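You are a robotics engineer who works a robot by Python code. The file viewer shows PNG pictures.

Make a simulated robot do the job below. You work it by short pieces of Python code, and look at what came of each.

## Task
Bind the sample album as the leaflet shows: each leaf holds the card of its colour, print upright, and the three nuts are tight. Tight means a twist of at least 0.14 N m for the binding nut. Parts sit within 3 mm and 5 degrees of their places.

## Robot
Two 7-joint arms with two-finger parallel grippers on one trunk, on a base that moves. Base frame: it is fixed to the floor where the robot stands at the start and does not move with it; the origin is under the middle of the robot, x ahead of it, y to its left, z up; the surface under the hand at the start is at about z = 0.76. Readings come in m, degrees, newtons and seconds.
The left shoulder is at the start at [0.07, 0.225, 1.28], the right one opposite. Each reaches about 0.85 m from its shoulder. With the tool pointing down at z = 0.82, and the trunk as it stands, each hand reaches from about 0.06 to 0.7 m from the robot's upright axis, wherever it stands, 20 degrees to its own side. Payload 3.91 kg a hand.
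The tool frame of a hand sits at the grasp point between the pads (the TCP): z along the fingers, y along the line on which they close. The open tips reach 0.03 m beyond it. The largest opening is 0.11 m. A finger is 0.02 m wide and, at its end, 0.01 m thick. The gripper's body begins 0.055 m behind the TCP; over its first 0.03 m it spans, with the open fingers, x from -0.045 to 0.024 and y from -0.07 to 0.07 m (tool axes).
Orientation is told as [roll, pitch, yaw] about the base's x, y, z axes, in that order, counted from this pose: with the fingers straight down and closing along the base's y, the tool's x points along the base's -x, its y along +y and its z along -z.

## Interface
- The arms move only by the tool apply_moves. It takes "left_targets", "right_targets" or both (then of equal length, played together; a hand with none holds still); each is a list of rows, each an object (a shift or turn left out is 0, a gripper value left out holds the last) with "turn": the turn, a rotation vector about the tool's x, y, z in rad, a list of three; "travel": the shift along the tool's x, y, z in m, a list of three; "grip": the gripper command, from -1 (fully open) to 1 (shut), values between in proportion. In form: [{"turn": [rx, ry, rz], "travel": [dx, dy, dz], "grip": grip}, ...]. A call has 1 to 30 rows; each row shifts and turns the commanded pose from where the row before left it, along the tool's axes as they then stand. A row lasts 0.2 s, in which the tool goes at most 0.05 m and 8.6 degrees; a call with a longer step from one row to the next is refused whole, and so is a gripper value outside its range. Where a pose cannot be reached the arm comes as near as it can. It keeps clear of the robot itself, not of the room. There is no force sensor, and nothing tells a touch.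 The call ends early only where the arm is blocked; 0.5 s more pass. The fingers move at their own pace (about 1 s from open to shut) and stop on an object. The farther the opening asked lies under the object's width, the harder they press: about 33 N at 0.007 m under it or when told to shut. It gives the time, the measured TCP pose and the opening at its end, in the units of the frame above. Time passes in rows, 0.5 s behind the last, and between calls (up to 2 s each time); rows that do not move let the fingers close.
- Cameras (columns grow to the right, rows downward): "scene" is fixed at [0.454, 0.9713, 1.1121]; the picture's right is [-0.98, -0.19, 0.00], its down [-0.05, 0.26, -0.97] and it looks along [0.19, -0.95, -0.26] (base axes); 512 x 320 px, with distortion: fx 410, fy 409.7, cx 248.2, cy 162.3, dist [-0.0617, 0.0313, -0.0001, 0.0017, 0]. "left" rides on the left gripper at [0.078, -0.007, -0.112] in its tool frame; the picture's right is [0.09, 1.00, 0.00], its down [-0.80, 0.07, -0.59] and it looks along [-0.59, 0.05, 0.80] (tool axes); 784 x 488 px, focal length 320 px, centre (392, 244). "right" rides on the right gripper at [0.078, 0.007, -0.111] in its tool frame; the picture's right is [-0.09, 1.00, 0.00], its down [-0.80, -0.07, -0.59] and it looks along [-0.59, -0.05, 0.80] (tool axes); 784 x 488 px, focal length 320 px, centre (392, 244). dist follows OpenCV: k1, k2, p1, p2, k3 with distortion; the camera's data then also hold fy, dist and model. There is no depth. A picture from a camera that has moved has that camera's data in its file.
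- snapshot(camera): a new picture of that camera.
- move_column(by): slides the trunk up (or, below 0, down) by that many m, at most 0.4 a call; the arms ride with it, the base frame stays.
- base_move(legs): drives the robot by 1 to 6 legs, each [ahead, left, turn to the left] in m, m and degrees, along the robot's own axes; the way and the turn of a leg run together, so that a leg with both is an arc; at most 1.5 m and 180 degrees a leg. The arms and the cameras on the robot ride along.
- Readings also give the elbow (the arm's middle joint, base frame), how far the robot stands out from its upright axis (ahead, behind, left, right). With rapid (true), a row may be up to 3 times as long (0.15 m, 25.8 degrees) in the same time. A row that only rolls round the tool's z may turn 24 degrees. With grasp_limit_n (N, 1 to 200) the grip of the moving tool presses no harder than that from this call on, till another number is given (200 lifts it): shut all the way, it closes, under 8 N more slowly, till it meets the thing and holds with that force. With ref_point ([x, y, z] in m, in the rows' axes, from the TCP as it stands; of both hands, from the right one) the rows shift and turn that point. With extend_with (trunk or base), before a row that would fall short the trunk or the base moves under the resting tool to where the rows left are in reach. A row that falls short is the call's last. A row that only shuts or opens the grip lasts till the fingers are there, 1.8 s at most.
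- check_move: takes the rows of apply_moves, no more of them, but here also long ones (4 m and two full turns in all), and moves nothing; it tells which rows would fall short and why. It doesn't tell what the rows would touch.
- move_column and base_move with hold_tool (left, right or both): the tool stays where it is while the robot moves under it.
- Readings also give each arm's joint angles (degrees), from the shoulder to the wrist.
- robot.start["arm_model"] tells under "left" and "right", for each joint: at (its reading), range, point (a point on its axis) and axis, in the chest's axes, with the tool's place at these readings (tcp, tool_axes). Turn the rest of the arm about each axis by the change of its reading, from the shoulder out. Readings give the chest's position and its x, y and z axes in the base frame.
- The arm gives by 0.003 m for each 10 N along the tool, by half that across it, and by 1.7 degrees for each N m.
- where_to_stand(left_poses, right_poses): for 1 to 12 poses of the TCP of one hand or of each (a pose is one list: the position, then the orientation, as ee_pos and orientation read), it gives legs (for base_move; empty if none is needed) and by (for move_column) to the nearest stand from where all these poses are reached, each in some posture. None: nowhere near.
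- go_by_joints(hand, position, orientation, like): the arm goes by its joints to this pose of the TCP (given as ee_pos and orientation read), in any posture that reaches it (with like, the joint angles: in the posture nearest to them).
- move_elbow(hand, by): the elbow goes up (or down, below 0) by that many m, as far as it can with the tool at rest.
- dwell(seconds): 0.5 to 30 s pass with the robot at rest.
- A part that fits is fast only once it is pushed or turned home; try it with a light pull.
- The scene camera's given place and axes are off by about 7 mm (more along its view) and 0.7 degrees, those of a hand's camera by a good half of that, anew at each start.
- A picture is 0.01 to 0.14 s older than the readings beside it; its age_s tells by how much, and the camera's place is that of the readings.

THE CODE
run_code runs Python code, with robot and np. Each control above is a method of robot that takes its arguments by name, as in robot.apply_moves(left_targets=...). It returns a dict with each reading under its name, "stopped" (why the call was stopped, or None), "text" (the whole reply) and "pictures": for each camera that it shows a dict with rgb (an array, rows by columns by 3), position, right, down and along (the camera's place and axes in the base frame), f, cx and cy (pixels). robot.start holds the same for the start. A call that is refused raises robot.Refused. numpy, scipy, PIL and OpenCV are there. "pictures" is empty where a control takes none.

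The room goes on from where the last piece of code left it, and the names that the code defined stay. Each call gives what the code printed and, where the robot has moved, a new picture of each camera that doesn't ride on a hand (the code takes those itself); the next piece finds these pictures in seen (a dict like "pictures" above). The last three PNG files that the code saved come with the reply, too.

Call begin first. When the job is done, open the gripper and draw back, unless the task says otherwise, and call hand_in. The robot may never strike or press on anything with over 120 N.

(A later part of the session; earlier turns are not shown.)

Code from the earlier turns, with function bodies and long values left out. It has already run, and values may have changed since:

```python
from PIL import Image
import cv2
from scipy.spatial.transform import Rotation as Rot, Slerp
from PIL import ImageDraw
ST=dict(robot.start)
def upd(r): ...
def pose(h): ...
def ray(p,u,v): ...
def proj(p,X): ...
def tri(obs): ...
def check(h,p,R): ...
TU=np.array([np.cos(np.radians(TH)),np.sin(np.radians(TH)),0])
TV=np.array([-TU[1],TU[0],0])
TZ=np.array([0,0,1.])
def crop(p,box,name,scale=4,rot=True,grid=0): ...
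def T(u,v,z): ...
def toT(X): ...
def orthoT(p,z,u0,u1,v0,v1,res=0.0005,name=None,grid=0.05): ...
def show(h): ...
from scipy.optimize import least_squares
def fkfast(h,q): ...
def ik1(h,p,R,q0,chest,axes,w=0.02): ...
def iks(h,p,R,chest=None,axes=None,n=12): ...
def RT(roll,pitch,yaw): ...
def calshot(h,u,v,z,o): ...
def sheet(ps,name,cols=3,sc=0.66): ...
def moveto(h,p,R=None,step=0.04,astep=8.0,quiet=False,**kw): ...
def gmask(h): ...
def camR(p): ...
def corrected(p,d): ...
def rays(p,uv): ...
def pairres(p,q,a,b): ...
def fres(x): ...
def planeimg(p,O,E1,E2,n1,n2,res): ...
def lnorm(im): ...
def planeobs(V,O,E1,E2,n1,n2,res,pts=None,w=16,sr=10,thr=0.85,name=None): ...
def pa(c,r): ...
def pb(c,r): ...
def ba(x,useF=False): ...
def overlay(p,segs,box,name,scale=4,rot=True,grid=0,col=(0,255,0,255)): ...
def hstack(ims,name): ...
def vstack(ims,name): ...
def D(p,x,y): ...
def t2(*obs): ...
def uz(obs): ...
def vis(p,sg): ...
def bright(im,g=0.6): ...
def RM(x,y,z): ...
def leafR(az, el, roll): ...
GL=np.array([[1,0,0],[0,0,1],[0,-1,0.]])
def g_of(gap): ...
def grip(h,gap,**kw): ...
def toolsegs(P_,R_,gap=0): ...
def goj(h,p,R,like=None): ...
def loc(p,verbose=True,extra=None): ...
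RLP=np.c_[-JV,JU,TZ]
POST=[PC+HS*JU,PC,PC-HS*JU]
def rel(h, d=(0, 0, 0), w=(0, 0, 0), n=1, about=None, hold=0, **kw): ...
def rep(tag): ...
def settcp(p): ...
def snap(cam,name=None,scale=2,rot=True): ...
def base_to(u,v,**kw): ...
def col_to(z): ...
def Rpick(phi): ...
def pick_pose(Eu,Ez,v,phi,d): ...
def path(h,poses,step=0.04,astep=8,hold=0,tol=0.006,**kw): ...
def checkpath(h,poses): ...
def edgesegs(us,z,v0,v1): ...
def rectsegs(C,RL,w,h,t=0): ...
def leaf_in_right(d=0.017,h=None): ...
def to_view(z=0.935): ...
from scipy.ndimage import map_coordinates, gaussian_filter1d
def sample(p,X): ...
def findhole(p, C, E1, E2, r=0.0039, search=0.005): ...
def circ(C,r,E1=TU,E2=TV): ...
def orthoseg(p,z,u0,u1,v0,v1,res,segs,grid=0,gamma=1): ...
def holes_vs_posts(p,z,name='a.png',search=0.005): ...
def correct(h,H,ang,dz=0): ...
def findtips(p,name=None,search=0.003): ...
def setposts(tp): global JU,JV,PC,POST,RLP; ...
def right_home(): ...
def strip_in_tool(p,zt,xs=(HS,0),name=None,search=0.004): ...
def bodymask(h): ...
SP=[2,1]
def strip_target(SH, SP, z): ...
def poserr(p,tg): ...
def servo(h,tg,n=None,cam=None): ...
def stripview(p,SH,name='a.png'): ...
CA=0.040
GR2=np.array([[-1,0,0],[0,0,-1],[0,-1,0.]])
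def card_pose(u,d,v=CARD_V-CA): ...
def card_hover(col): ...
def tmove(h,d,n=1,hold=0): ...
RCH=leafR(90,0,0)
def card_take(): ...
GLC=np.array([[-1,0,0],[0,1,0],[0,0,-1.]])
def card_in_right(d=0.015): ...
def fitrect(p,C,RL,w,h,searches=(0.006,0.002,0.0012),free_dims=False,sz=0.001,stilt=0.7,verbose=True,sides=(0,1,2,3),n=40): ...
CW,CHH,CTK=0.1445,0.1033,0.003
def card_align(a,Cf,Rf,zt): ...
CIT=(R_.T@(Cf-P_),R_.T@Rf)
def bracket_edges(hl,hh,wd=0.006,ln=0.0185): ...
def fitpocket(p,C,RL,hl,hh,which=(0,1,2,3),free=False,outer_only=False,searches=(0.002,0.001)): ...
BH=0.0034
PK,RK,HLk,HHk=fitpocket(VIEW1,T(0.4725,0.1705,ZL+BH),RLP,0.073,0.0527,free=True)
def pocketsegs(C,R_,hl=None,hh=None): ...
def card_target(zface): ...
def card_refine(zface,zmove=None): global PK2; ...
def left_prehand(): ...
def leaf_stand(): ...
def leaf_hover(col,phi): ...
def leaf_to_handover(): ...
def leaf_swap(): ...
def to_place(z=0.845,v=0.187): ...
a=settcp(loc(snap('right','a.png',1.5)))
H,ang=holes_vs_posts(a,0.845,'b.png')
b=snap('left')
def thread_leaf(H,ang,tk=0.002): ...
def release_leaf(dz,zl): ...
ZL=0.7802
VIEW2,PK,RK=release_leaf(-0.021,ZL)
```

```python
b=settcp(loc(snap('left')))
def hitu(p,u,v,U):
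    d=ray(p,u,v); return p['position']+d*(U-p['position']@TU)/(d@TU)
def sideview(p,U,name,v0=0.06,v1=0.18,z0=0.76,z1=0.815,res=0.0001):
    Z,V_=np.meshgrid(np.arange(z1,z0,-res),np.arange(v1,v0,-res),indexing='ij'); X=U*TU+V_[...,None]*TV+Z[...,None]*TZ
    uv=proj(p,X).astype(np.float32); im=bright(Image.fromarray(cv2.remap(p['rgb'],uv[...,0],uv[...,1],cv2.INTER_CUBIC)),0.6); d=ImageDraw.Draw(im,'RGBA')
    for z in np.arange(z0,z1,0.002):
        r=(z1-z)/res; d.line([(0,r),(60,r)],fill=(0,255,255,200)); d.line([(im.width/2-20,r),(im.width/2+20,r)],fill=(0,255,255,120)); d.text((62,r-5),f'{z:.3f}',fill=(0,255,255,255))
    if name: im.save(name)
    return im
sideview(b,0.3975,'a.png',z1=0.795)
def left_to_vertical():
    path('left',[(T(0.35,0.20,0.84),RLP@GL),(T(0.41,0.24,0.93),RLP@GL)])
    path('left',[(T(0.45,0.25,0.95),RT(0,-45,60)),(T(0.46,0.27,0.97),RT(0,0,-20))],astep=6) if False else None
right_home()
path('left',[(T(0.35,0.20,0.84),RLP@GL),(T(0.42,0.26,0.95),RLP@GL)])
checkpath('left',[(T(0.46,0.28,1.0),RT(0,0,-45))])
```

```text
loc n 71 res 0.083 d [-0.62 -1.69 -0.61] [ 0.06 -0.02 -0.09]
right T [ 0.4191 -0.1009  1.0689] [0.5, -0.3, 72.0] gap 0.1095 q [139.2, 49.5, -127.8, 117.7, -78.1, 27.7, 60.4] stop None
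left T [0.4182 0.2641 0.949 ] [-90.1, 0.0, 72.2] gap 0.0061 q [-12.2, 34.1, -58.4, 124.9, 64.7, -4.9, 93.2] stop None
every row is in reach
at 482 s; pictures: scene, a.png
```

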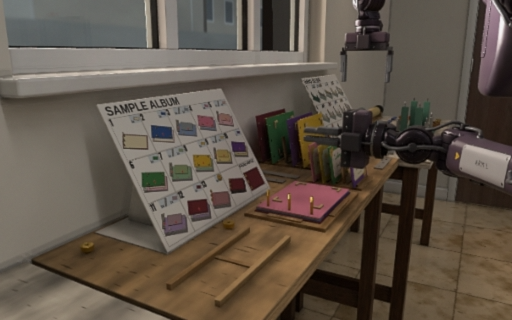

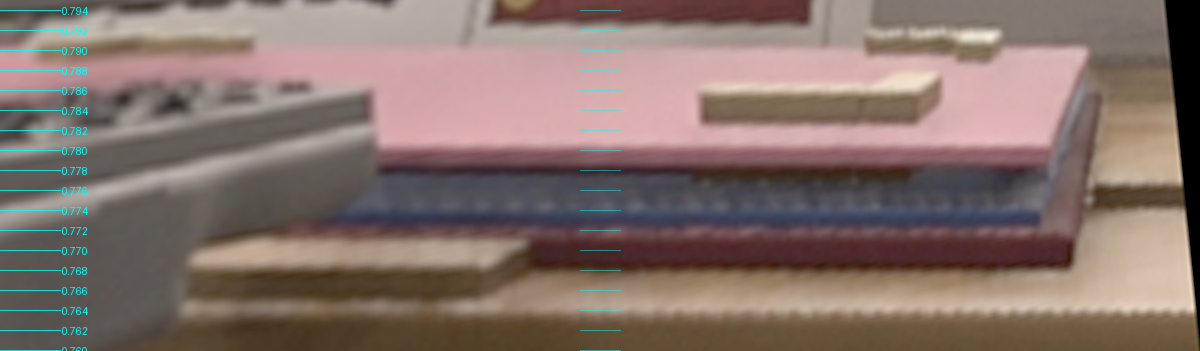

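```python
path('left',[(T(0.46,0.28,1.0),RT(0,0,-45))],astep=7)
q=ST['left_joint angles']
if q[1]>88 or q[0]<30: goj('left',T(0.46,0.28,1.0),RT(0,0,-45),like=[105,35,-118,100,-68,8,105])
col_to(1.28)
base_to(0.08,-0.12)
path('left',[(T(0.62,0.01,0.93),RT(0,0,0),0.04)],hold=2)
S3=settcp(loc(snap('left','a.png',1.5)))
orthoT(S3,0.763,0.55,0.80,-0.09,0.13,0.0003,'b.png',0.02)
```

```text
left T [0.4595 0.2797 0.9993] [0.0, -0.1, -63.5] gap 0.0061 q [107.1, 36.9, -102.8, 106.0, -83.8, 12.2, 113.2] stop None
base [ 0.083 -0.122] -18.4 None
left T [0.6197 0.0113 0.9302] [0.2, -0.3, -18.3] gap 0.0401 q [96.1, 23.8, -116.0, 80.6, -67.5, 8.8, 147.5] stop None
loc: few points 1
at 493 s; pictures: scene, a.png, b.png
```

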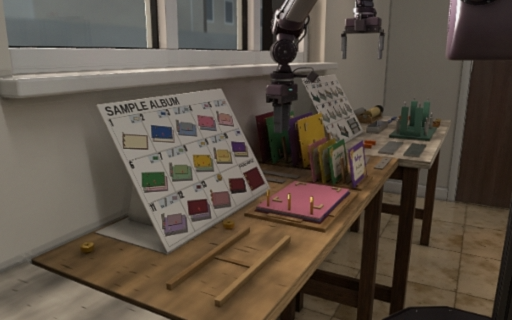

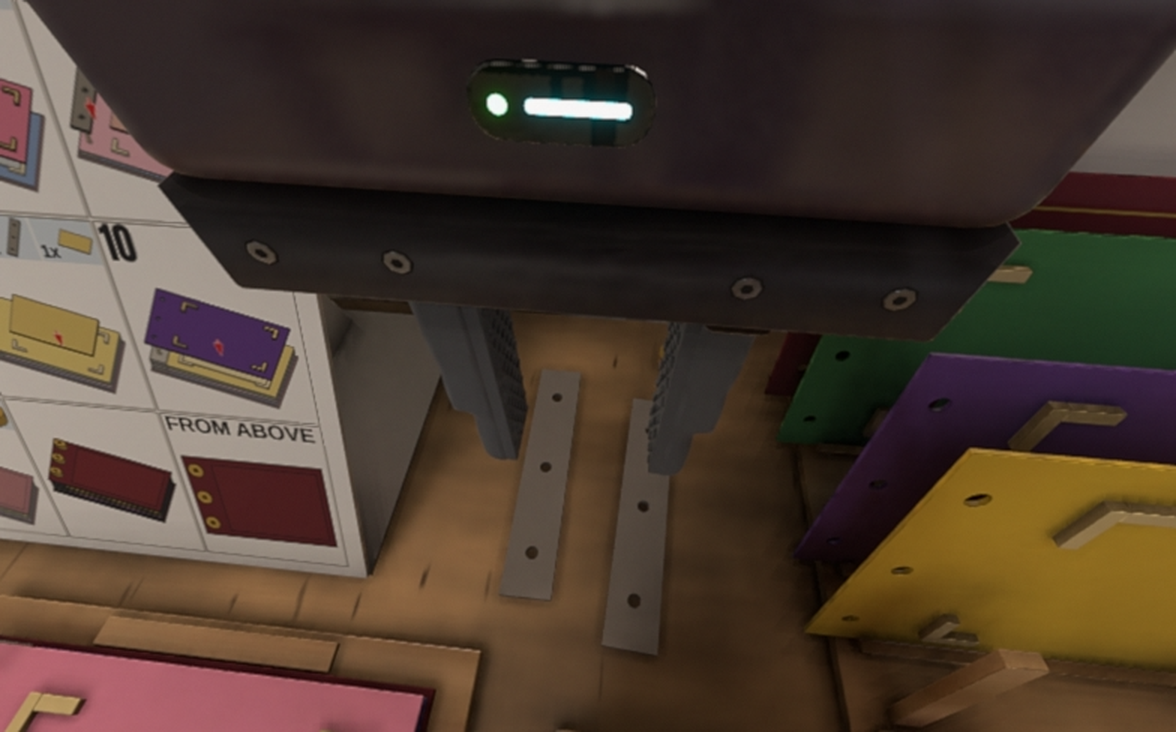

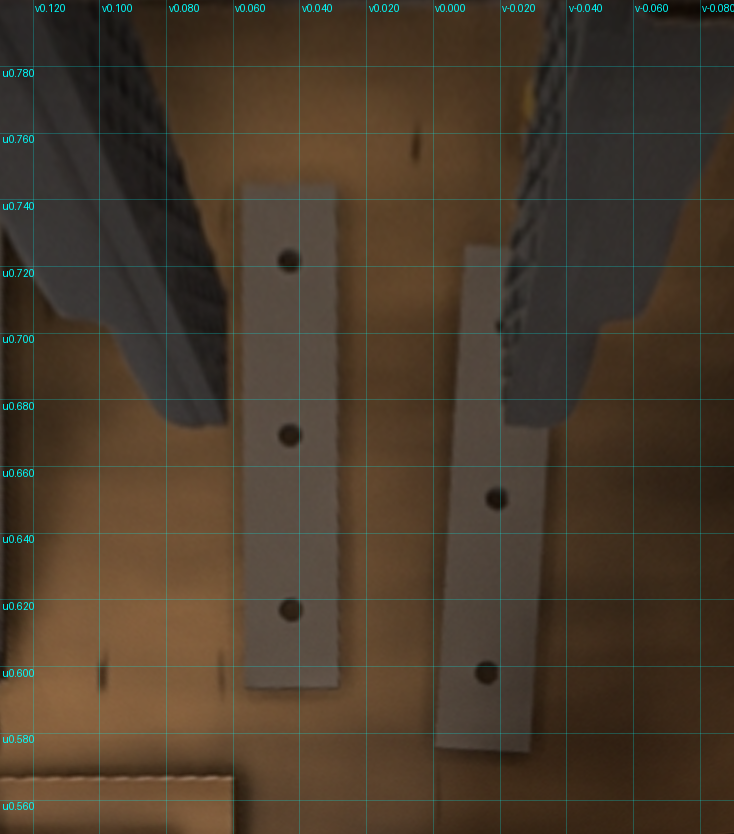

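```python
def strip_hover(Hn,Hm):
    d=Hm-Hn; yaw=np.degrees(np.arctan2(d@TV,d@TU)); Rg=RT(0,0,yaw); M=(Hn+Hm)/2
    path('left',[(np.r_[M[:2],0.92],Rg,0.042)],step=0.03); path('left',[(np.r_[M[:2],0.808],Rg)],hold=3,step=0.02)
    a=snap('left'); Ht,H2=strip_in_tool(a,a['tcp'][0][2]-0.763,(0.026,-0.026),'a.png'); return a,Ht,H2
def strip_grab(a,Ht,H2):
    P_,R_=a['tcp']; m=Ht.mean(0); zt=0.5*(Ht[0,2]+H2[0,2]); d=Ht[0]-Ht[1]; ang=np.arctan2(d[1],d[0])
    assert abs(m[1])<0.005 and abs(m[0])<0.006 and abs(Ht[0,2]-H2[0,2])<0.003 and abs(ang)<0.06
    rel('left',R_@np.array([m[0],m[1],0.004]),R_[:,2]*ang if abs(ang)>0.005 else (0,0,0),n=2,hold=1)
    rel('left',T(0,0,-(zt-0.004-0.0258)),n=4,hold=2); show('left')
    a=snap('left'); Ht,H2=strip_in_tool(a,0.026,(0.026,-0.026))
    assert abs(Ht.mean(0)[1])<0.003 and H2[0,2]<0.0278
    grip('left',0,grasp_limit_n=200); assert 0.025<ST['left_finger_gap']<0.029
    rel('left',T(0,0,0.025),n=3,hold=2)
    a=snap('left'); Ht,H2=strip_in_tool(a,0.026,(0.026,-0.026),'b.png'); assert abs(H2[0,2]-0.026)<0.002
    SH=0.5*(Ht+H2); SH[:,2]+=0.002; return SH
a,Ht,H2=strip_hover(T(0.617,0.0427,0),T(0.6693,0.043,0))
SH=strip_grab(a,Ht,H2)
```

```text
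left T [0.6428 0.0428 0.921 ] [-0.4, 0.4, -17.9] gap 0.0422 q [94.7, 24.7, -117.4, 73.7, -66.3, 11.5, 141.0] stop None
left T [0.644  0.043  0.8064] [0.1, -0.4, -17.8] gap 0.0422 q [80.8, 18.4, -119.5, 59.6, -57.1, 7.5, 136.5] stop None
holes in tool mm [[25.36, -1.46, 44.13], [-27.19, -1.69, 44.13]] z by spacing 42.9 r [3.54, 3.34]
left T [0.6441 0.0413 0.7908] [0.1, -0.3, -17.8] gap 0.0422 q [78.4, 16.7, -119.9, 55.9, -55.8, 7.8, 135.4] stop None
holes in tool mm [[26.24, -0.43, 26.0], [-26.09, -0.58, 26.0]] z by spacing 25.5 r [3.52, 3.34]
left gap 0.0266
holes in tool mm [[26.32, 0.12, 26.0], [-25.96, -0.22, 26.0]] z by spacing 25.7 r [3.51, 3.36]
at 501 s; pictures: scene, a.png, b.png
```

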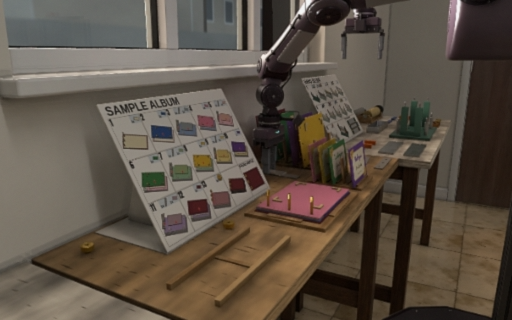

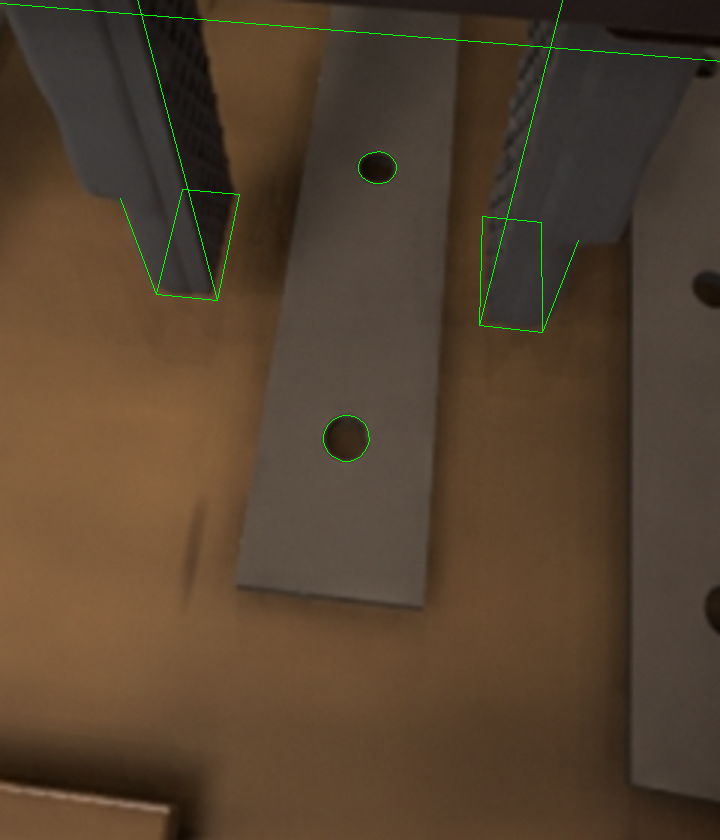

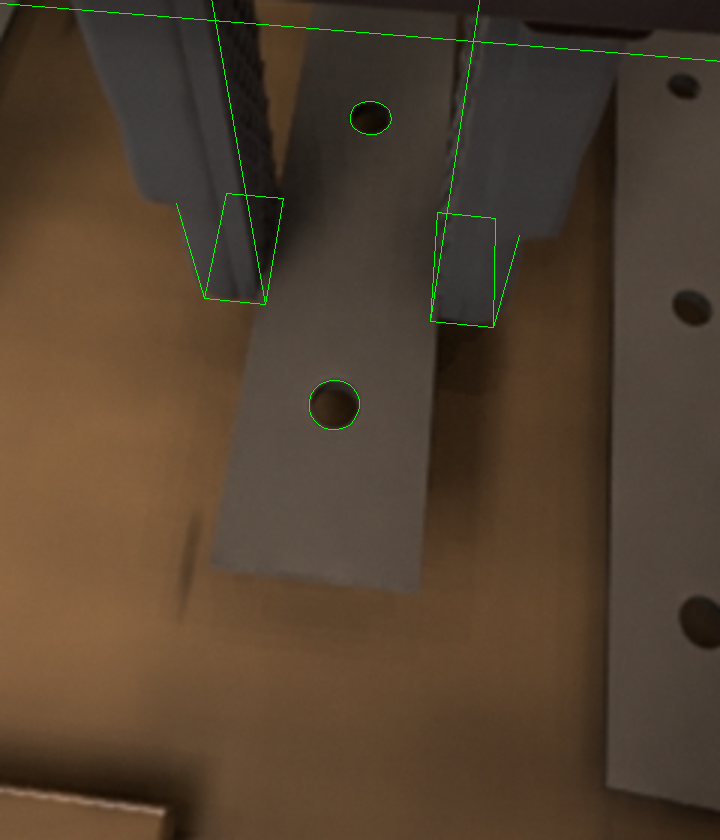

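```python
def strip_over_posts(SH):
    SH[:,1]=[0,-0.0002]
    path('left',[strip_target(SH,SP,0.87),strip_target(SH,SP,0.84)],hold=3,step=0.03)
    a=servo('left',strip_target(SH,SP,0.8245)); stripview(a,SH); return a
path('left',[(T(0.643,0.04,0.93),RT(0,0,0)),(T(0.53,0.06,0.94),RT(0,0,0))],step=0.03)
base_to(0.0,0.14)
a=strip_over_posts(SH)
```

```text
left T [0.5301 0.0626 0.9391] [0.2, 0.0, -18.3] gap 0.0266 q [98.0, 42.1, -114.6, 105.8, -70.0, 0.3, 152.6] stop None
base [-0.002  0.143] -18.4 None
left T [0.4455 0.2805 0.8679] [-0.1, -0.1, -17.8] gap 0.0266 q [89.6, 32.5, -117.1, 98.4, -62.7, -4.4, 155.5] stop None
pose err mm [  1.67   2.52 -15.85] deg [ 0.1   0.12 -0.06]
pose err mm [-1.32 -0.33 -0.09] deg [ 0.02  0.1  -0.1 ]
at 508 s; pictures: scene, a.png
```

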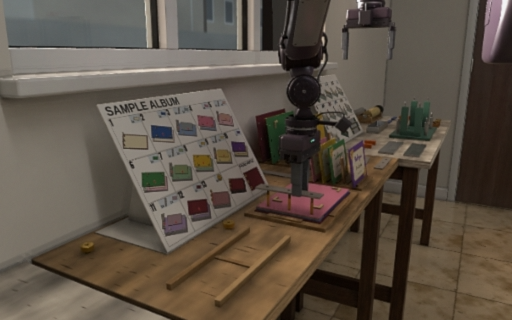

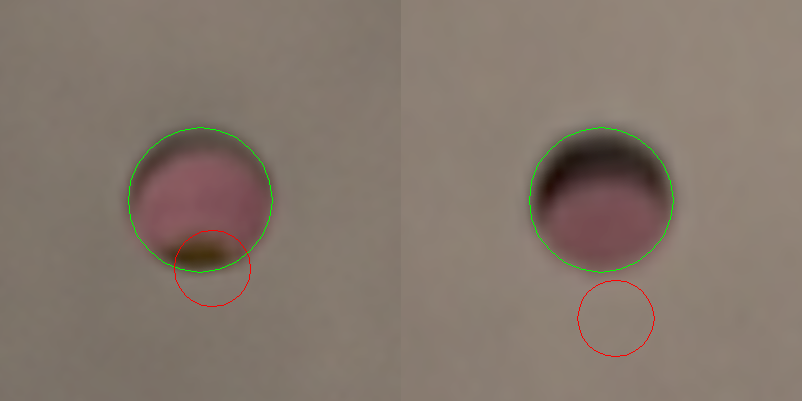

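```python
rel('left',T(-0.0017,0,-0.0015),n=2,hold=3)
a=snap('left'); poserr(a,strip_target(SH,SP,0.823)); stripview(a,SH)
```

```text
pose err mm [-0.01 -1.11  0.06] deg [ 0.04  0.11 -0.13]
at 509 s; pictures: scene, a.png
```

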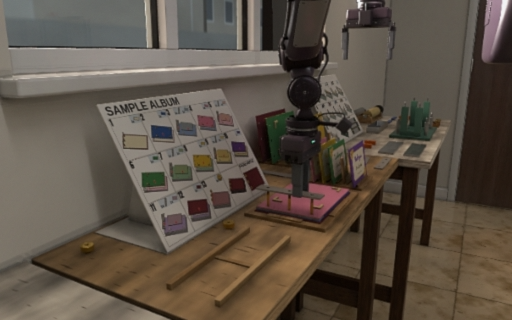

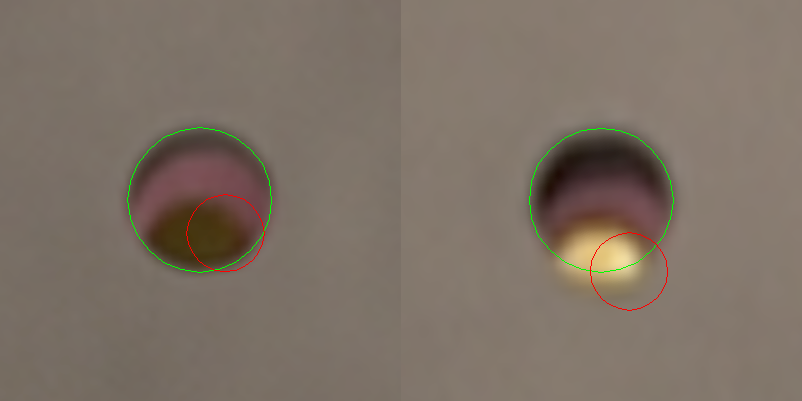

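```python
def strip_down(zmid,zl,d0=(0,0)):
    rel('left',T(d0[0],d0[1],0.815-zmid),n=4,hold=2)
    a=snap('left'); poserr(a,strip_target(SH,SP,0.815)); i1=stripview(a,SH,None)
    P_,R_=a['tcp']
    # the strip must not have tilted in the jaws: find its near end
    uv=proj(a,P_+R_@(SH[0]-[0,0,0.002])); px=a['rgb'][int(uv[1])-2:int(uv[1])+3,int(uv[0])-2:int(uv[0])+3].reshape(-1,3).mean(0); print('hole colour',px)
    return i1
def strip_finish(zl):
    rel('left',T(0,0,zl+0.003-0.815),n=8,hold=2)
    a=snap('left'); poserr(a,strip_target(SH,SP,zl+0.003)); i1=crop(a,(272,0,512,280),None,2)
    grip('left',0.036); rel('left',T(0,0,0.07),n=4,hold=1)
    a=snap('left'); hstack([i1,crop(a,(200,0,512,280),None,2)],'b.png')
strip_down(0.823,ZL).save('a.png')
```

```text
pose err mm [ 0.05  0.43 -0.33] deg [ 0.04  0.07 -0.09]
hole colour [75.72 55.56 17.04]
at 511 s; pictures: scene, a.png
```

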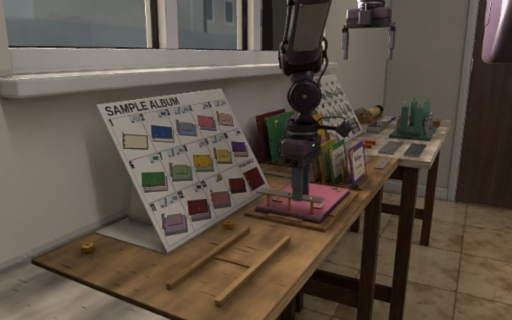

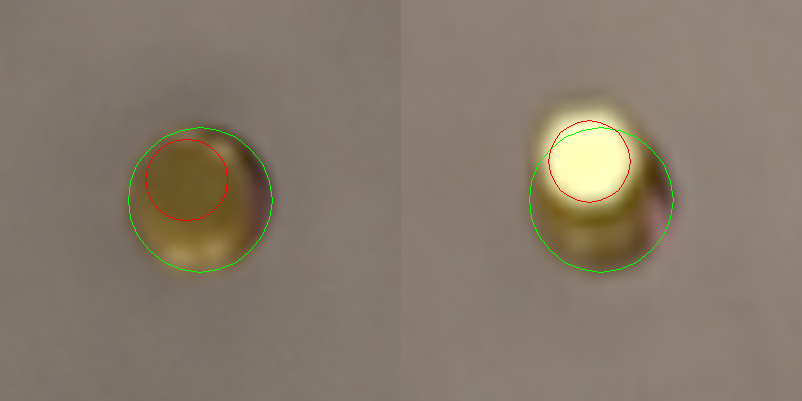

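```python
strip_finish(ZL)
def left_precard(): path('left',[(T(0.44,0.33,1.0),RT(0,0,0)),(T(0.44,0.33,1.02),RT(0,0,-90),0.11),(T(0.44,0.30,1.05),RT(0,0,-180))])
left_precard()
a=card_hover('pink')
```

```text
pose err mm [-0.01 -0.43  0.05] deg [-0.01  0.05 -0.09]
left gap 0.0357
left T [0.4411 0.3016 1.0509] [0.2, -0.2, 161.2] gap 0.1098 q [125.9, 35.5, -127.3, 113.9, -65.1, 20.3, -16.9] stop None
right T [ 0.543  -0.0883  0.9133] [-10.9, 0.2, -108.4] gap 0.0141 q [96.4, 24.4, -127.3, 67.1, -67.6, 25.8, -137.2] stop None
at 527 s; pictures: scene, b.png, a.png
```

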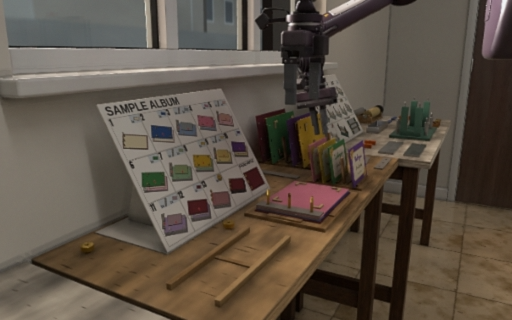

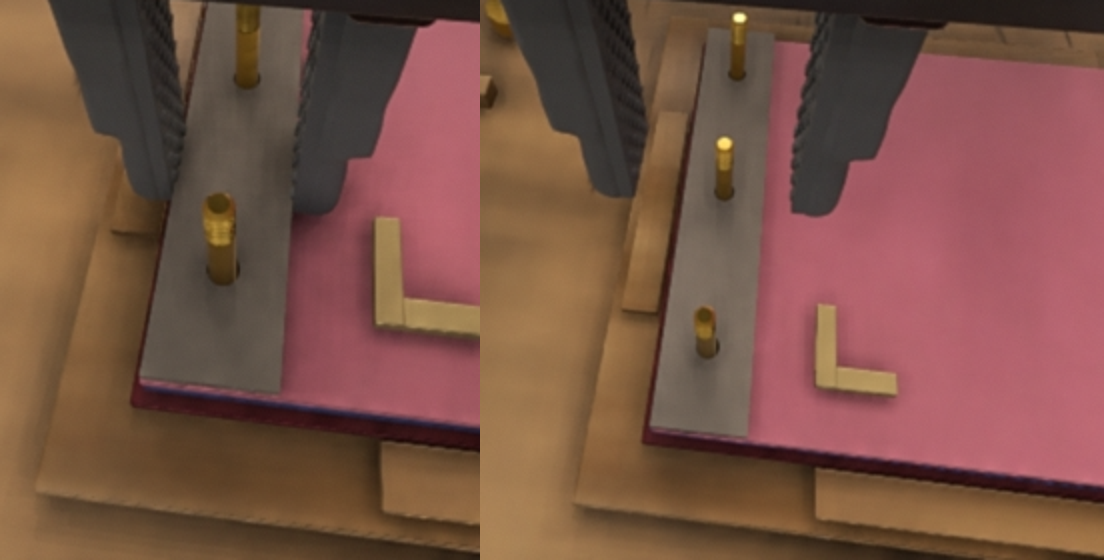

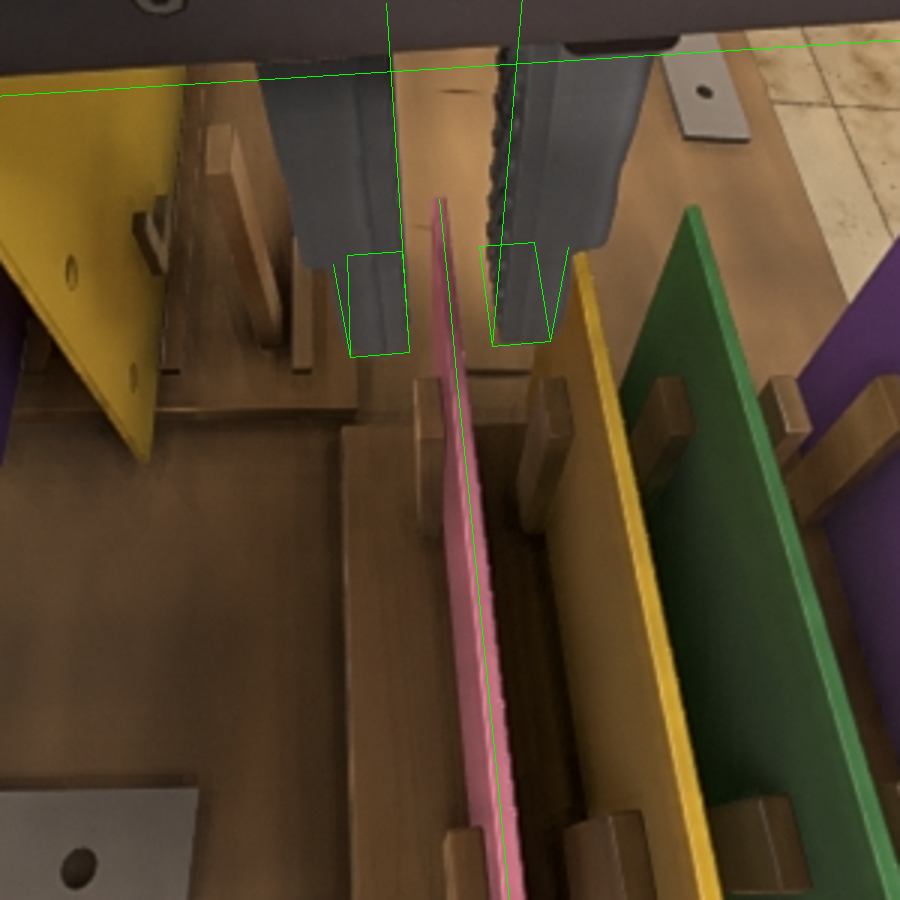

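```python
GA=-0.008
def card_in_right(d=0.013):
    P_,R_=pose('right'); RL=R_@GR2.T; return P_+R_[:,2]*(0.03-d+CHH/2)-RL[:,0]*(CA-0.001),RL
def card_align(a,Cf,Rf,zt):
    tg=(Cf+Rf[:,2]*zt+Rf[:,0]*GA,Rf@GLC); d,w=poserr(a,tg)
    rel('left',d,w if np.linalg.norm(w)>np.radians(0.2) else (0,0,0),n=max(2,int(np.linalg.norm(d)/0.008)+1),hold=3)
    a=snap('left'); P_,R_=a['tcp']
    Cf,Rf,_,_=fitrect(a,P_+R_[:,2]*zt+R_[:,0]*GA,R_@GLC.T,CW,CHH,searches=(0.003,0.0015,0.001),sz=0.0015); print('card in tool',np.round(R_.T@(Cf-P_)*1000,2))
    return a,Cf,Rf
def card_around():
    C,RL=card_in_right()
    path('left',[(C+RL[:,2]*0.085,RL@GLC)],hold=2)
    a=snap('left'); Cf,Rf,_,_=fitrect(a,C+RL[:,2]*CTK/2,RL,CW,CHH,sz=0.0015)
    i0=overlay(a,rectsegs(Cf,Rf,CW,CHH),(242,0,542,300),None,2)
    i0.save('a.png'); assert np.linalg.norm(Cf-C)<0.007
    a,Cf,Rf=card_align(a,Cf,Rf,0.038); P_,R_=a['tcp']
    if abs((Cf-P_)@R_[:,1])>0.0015: a,Cf,Rf=card_align(a,Cf,Rf,0.036); P_,R_=a['tcp']
    assert abs((Cf-P_)@R_[:,1])<0.002
    a,Cf,Rf=card_align(a,Cf,Rf,0.0256)
    b=snap('right')
    hstack([i0,overlay(a,rectsegs(Cf,Rf,CW,CHH)+toolsegs(*a['tcp'],0.11),(222,0,562,300),None,2),crop(b,(302,0,482,300),None,2)],'a.png')
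    return a,Cf,Rf
card_take(); assert ST['right_finger_gap']>0.001
a,Cf,Rf=card_around()
```

```text
right T [ 0.5374 -0.0883  0.8859] [-10.8, 0.2, -108.4] gap 0.0141 q [93.3, 24.2, -127.6, 66.2, -65.1, 24.2, -136.7] stop None
right gap 0.0023
right T [ 0.5625 -0.0887  1.0167] [-10.9, 0.1, -108.4] gap 0.0017 q [109.6, 22.3, -130.4, 67.3, -75.3, 36.2, -140.2] stop None
right T [ 0.4395 -0.0414  1.0297] [-0.3, -0.1, -108.4] gap 0.0017 q [116.4, 41.5, -119.6, 113.2, -72.1, 13.5, -111.3] stop None
right T [0.3975 0.084  0.9692] [-90.2, 0.2, 161.7] gap 0.0017 q [47.2, 59.0, -90.9, 101.3, 0.7, 48.0, -43.5] stop None
left T [0.435  0.153  1.0557] [-0.2, 0.2, 161.5] gap 0.1098 q [119.2, 12.5, -115.9, 102.9, -65.3, 23.2, -1.0] stop None
rect d mm [-3.36  0.78  1.94] deg [0.   0.71 0.39] dims [0.1445 0.1033] inl 127 / 160
pose err mm [ 10.91  -1.62 -44.34] deg [ 0.04 -0.67  0.45]
rect d mm [-0.01  0.46  0.69] deg [-0.76 -0.23 -0.02] dims [0.1445 0.1033] inl 103 / 160
card in tool [-7.99  0.46 37.31]
pose err mm [  0.28  -0.77 -11.74] deg [ 0.76  0.24 -0.01]
rect d mm [-0.27 -0.11  0.54] deg [-0.39  0.01  0.04] dims [0.1445 0.1033] inl 101 / 160
card in tool [-7.73 -0.11 25.06]
at 546 s; pictures: scene, a.png
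```

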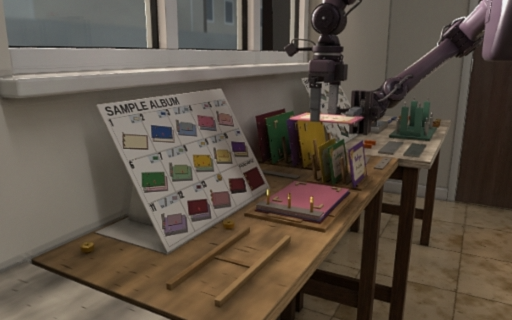

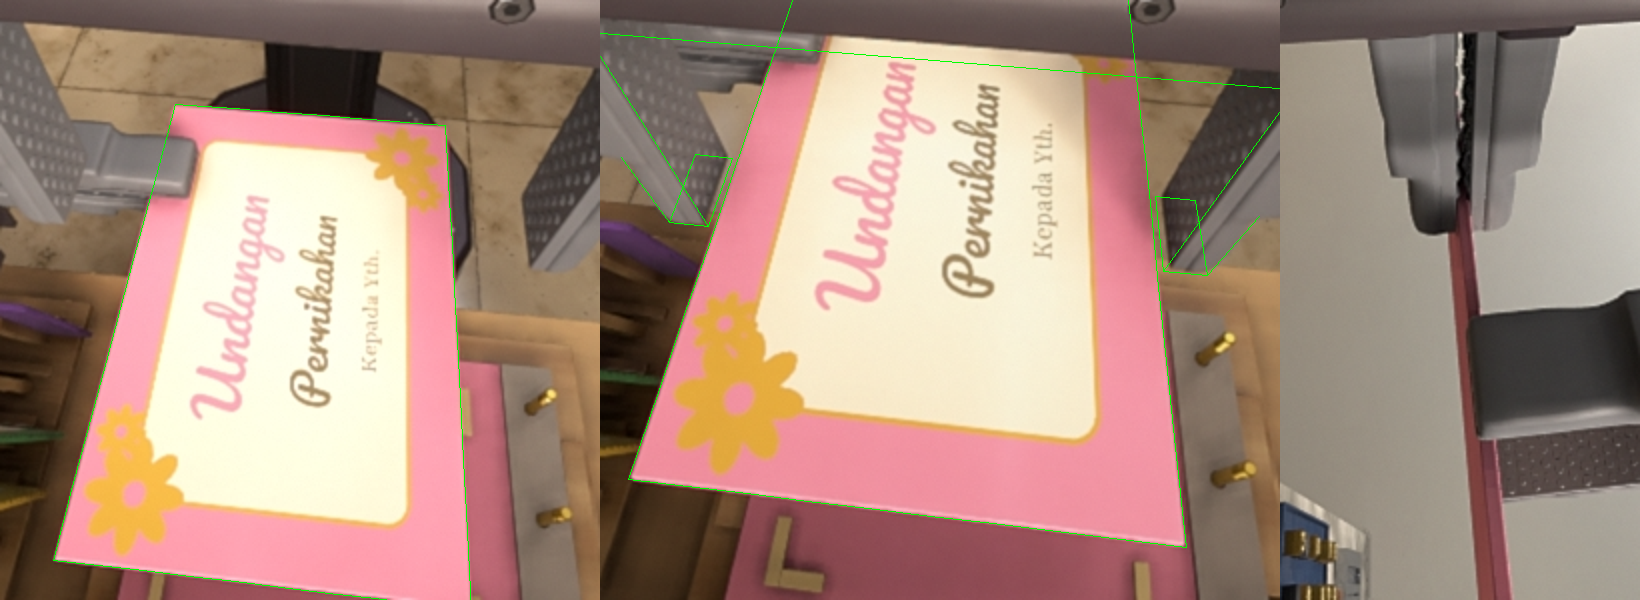

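```python
show('left')
def level_to_card():
    n=card_in_right()[1][:,2]; z=-pose('left')[1][:,2]; w=np.cross(z,n); print('tilt',np.round(np.degrees(toT(w)),2))
    if np.linalg.norm(w)>np.radians(0.25): rel('left',(0,0,0),w,n=2,about=pose('left')[0]-z*0.027,hold=3)
level_to_card()
a=snap('left'); P_,R_=a['tcp']
Cf,Rf,_,_=fitrect(a,P_+R_[:,2]*0.0253+R_[:,0]*GA,R_@GLC.T,CW,CHH,searches=(0.003,0.0015,0.001),sz=0.0015); print('card in tool',np.round(R_.T@(Cf-P_)*1000,2))
b=snap('right'); bright(crop(b,(342,50,442,230),None,6)).save('a.png')
```

```text
left T [0.4466 0.1513 0.998 ] [-0.9, 0.7, 162.0] gap 0.1098 q [113.0, 9.0, -120.7, 98.8, -61.0, 17.6, -1.2] stop None
tilt [-0.7  0.4 -0. ]
rect d mm [-0.18 -0.37 -0.52] deg [-0.89  0.27  0.01] dims [0.1445 0.1033] inl 100 / 160
card in tool [-7.82 -0.37 25.82]
at 547 s; pictures: scene, a.png
```

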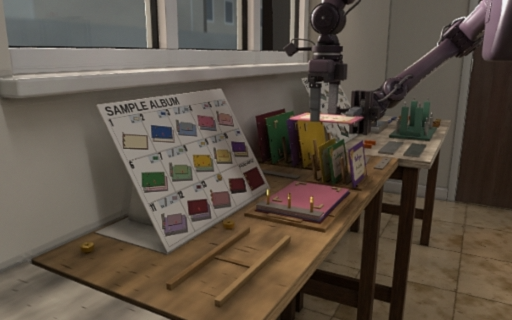

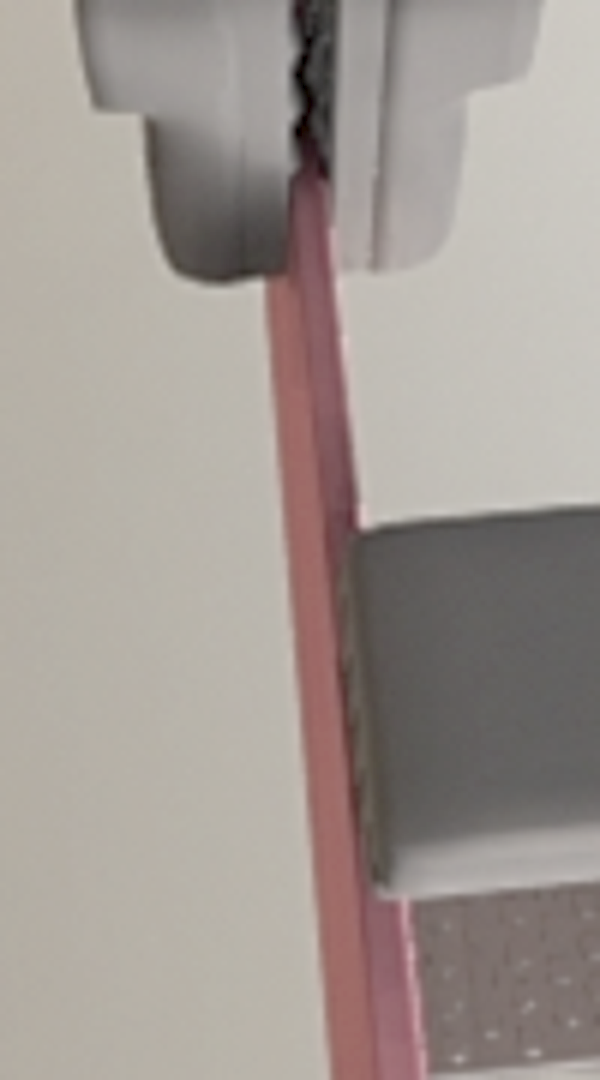

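```python
a,Cf,Rf=card_align(a,Cf,Rf,0.0246)
b=snap('right'); i1=bright(crop(b,(342,50,442,230),None,4))
def card_swap():
    global CIT
    grip('left',0,grasp_limit_n=15); upd(robot.dwell(seconds=0.5)); assert 0.100<ST['left_finger_gap']<0.1055
    grip('right',0.02); tmove('right',(0,0,-0.06),n=4)
    a=snap('left'); P_,R_=a['tcp']; assert ST['left_finger_gap']>0.1
    Cf,Rf,_,_=fitrect(a,P_+R_[:,2]*0.0248+R_[:,0]*GA,R_@GLC.T,CW,CHH,searches=(0.003,0.0015,0.001),sz=0.0015); CIT=(R_.T@(Cf-P_),R_.T@Rf); print('card in tool',np.round(CIT[0]*1000,2),ST['left_finger_gap'])
    return overlay(a,rectsegs(Cf,Rf,CW,CHH),(192,0,592,300),None,2)
hstack([i1,card_swap()],'a.png')
def card_over():
    path('right',[(T(0.40,-0.08,1.05),RCH@GR2)])
    path('left',[(T(0.46,0.17,0.98),RT(0,0,-135)),card_target(0.90)],step=0.03,astep=6)
    path('left',[card_target(ZL+0.045)],step=0.02,hold=3)
    a=settcp(loc(snap('left')))
    d,w=poserr(a,card_target(ZL+0.0115)); rel('left',d,w,n=5,hold=3)
    d,w,im=card_refine(ZL+0.0115); im.save('b.png'); return d,w
d,w=card_over()
```

```text
pose err mm [ 0.08 -0.01 -1.18] deg [ 0.89 -0.26  0.01]
rect d mm [-0.66  0.55 -0.  ] deg [-0.53  0.31  0.01] dims [0.1445 0.1033] inl 99 / 160
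card in tool [-7.34  0.55 24.6 ]
left gap 0.1034
right gap 0.0201
rect d mm [0.03 0.1  0.06] deg [-0.3   0.15  0.11] dims [0.1445 0.1033] inl 100 / 160
card in tool [-8.03  0.1  24.74] 0.1033
right T [ 0.3999 -0.0793  1.0487] [-89.9, 0.3, 161.9] gap 0.0201 q [50.6, 82.3, -84.2, 103.8, -2.9, 68.6, -36.7] stop None
left T [0.4733 0.1769 0.9239] [0.4, -0.1, -108.0] gap 0.1033 q [95.3, 14.8, -114.3, 89.4, -66.9, 4.9, 74.9] stop None
left T [0.4716 0.1789 0.8501] [0.3, 0.0, -108.2] gap 0.1033 q [87.7, 11.6, -119.2, 82.2, -60.0, 1.2, 71.9] stop None
loc n 17 res 0.063 d [-0.22 -1.66 -0.33] [ 0.   -0.   -0.05]
pose err mm [  0.6    0.64 -33.55] deg [-0.16 -0.04 -0.05]
pocket [0.4734 0.17   0.7836] yaw 0.22 half 0.0734 0.0532 inl 23
pose err mm [ 0.72  0.59 -1.46] deg [-0.19 -0.1   0.01]
at 561 s; pictures: scene, a.png, b.png
```

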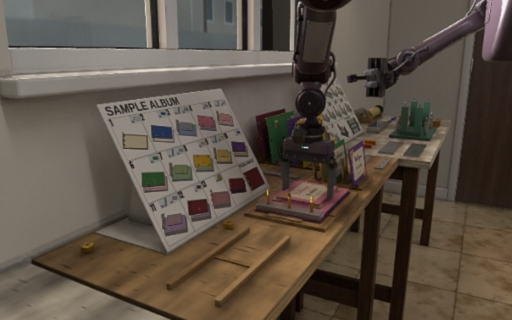

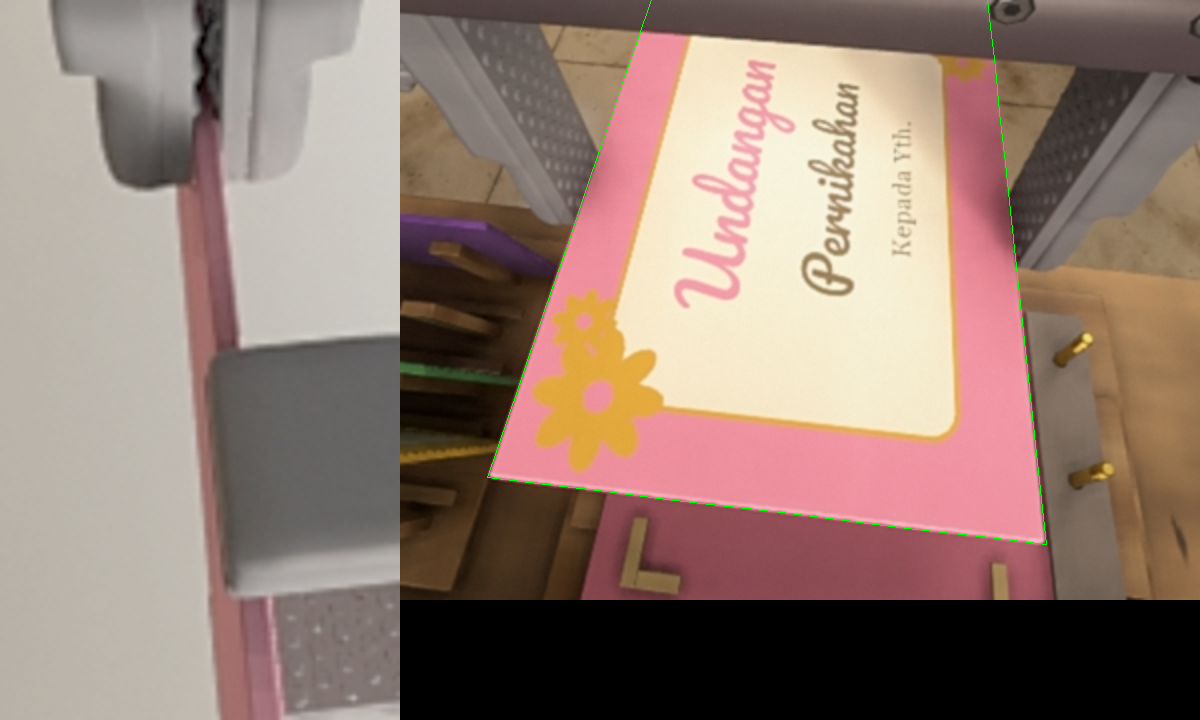

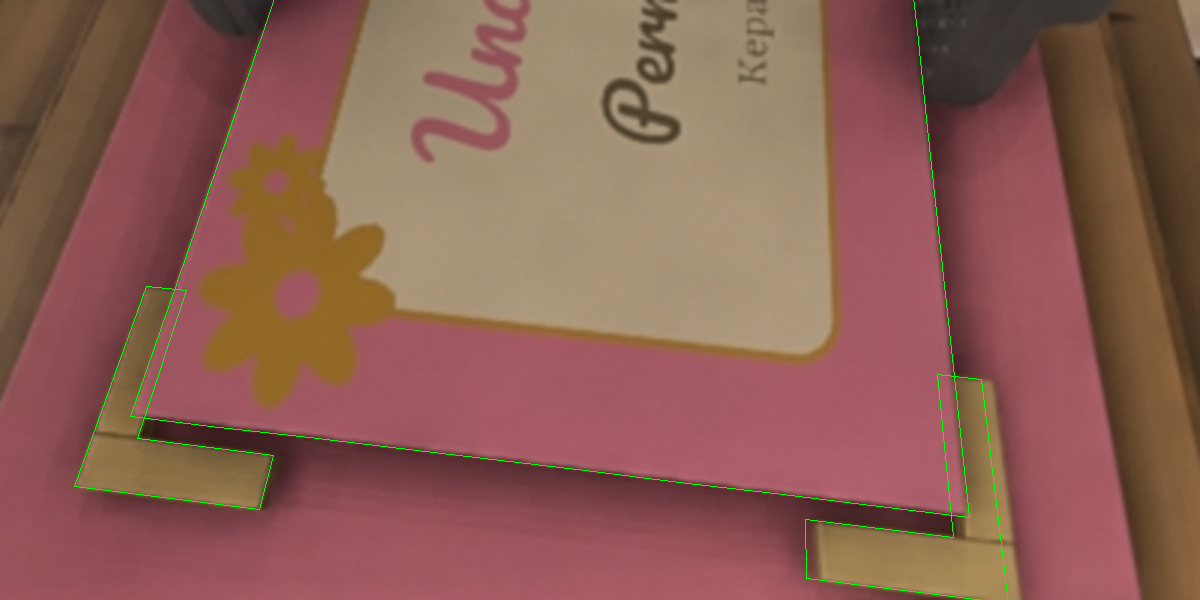

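```python
def fitpocket2(p,C,RL,which=(0,1),searches=(0.003,0.0015,0.001)):
    x=np.zeros(4); ab,nn,K=bracket_edges(HLk,HHk); m0=np.isin(K,which)&((np.sign(ab)*nn).sum(1)>0); ab=ab[m0];nn=nn[m0]
    def model(x): return C+RL@x[:3],RL@Rot.from_rotvec([0,0,x[3]]).as_matrix()
    for it,sr in enumerate(searches):
        Cc,Rc=model(x); X=Cc+ab@Rc[:,:2].T; N=nn@Rc[:,:2].T; ts=np.arange(-sr-0.001,sr+0.001,0.0001)
        pr=np.sqrt(sample(p,X[:,None]+ts[None,:,None]*N[:,None])); g=np.linalg.norm(gaussian_filter1d(pr,3,axis=1,order=1),axis=-1); g[:,:8]=0;g[:,-8:]=0
        k=g.argmax(1); Xe=X+ts[k][:,None]*N; uv=proj(p,Xe); m=(k>8)&(k<len(ts)-9)&(g.max(1)>0.04)&(uv[:,1]>2); dd=Xe-p['position']
        def f(x):
            Cc,Rc=model(x); t=((Cc-p['position'])@Rc[:,2])/(dd@Rc[:,2]); Y=(p['position']+dd*t[:,None]-Cc)@Rc[:,:2]
            r=((Y-ab)*nn).sum(1)[m]/(0.001 if it==0 else 0.0003); return np.r_[r/np.sqrt(1+r*r/4),x[2]/0.002,x[3]/0.005]
        s=least_squares(f,x,x_scale=0.001); x=s.x
    Cc,Rc=model(x); print('pocket d',np.round(x[:3]*1000,2),round(np.degrees(x[3]),2),'inl',int((abs(s.fun[:m.sum()])<1.5).sum()),'/',len(ab)); return Cc,Rc
def card_refine(zface):
    a=snap('left'); P_,R_=a['tcp']; Cc,Rc=fitpocket2(a,PK,RK)
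    Rt=Rc@CIT[1].T; tg=(np.r_[Cc[:2],zface+Cc[2]-PK[2]]-Rt@CIT[0],Rt); d,w=poserr(a,tg)
    im=overlay(a,pocketsegs(Cc,Rc)+rectsegs(P_+R_@CIT[0],R_@CIT[1],CW,CHH),(192,0,592,200),None,3)
    return d,w,im
d,w,im=card_refine(ZL+0.0115); im.save('a.png'); show('left')
```

```text
pocket d [-0.51 -0.28  1.79] 0.04 inl 28 / 32
pose err mm [-0.16  0.64  0.32] deg [-0.19 -0.1  -0.04]
left T [0.4722 0.1771 0.8175] [0.3, 0.0, -108.2] gap 0.1033 q [83.6, 9.8, -120.7, 77.4, -57.4, 0.0, 69.7] stop None
at 561 s; pictures: a.png
```

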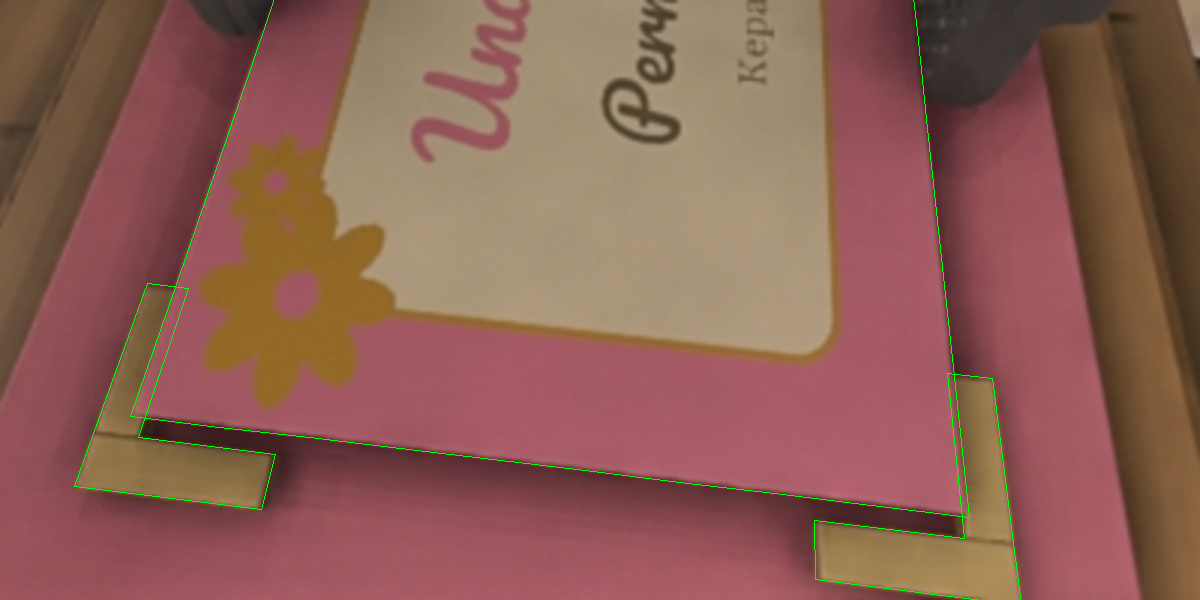

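```python
def card_finish():
    zf=ZL+0.0003+(0.030-CIT[0][2])
    d,w,im=card_refine(zf); assert np.linalg.norm(d[:2])<0.003 and -0.009<d[2]<-0.003
    rel('left',d,w if np.linalg.norm(w)>np.radians(0.2) else (0,0,0),n=3,hold=3)
    d,w,im=card_refine(zf); im.save('b.png'); assert np.abs(toT(d)[:2]).max()<0.001 and abs(d[2])<0.0018
    grip('left',0.11)
    rel('left',T(0,0,0.02),n=3); rel('left',T(0.003,0.045,0.10),n=4,hold=3)
    a=settcp(loc(snap('left'))); orthoT(a,ZL+0.003,0.38,0.57,0.06,0.32,0.00025,'a.png',0.02)
card_finish()
```

```text
pocket d [-0.51 -0.3   1.74] 0.04 inl 28 / 32
pose err mm [-0.18  0.64 -5.66] deg [-0.19 -0.1  -0.04]
pocket d [-1.1   0.86  0.71] 0.04 inl 32 / 32
pose err mm [-0.35 -0.41  0.04] deg [0.05 0.05 0.36]
left gap 0.1099
loc n 59 res 0.075 d [ 1.05 -2.07 -0.3 ] [ 0.   -0.03 -0.03]
at 566 s; pictures: scene, b.png, a.png
```

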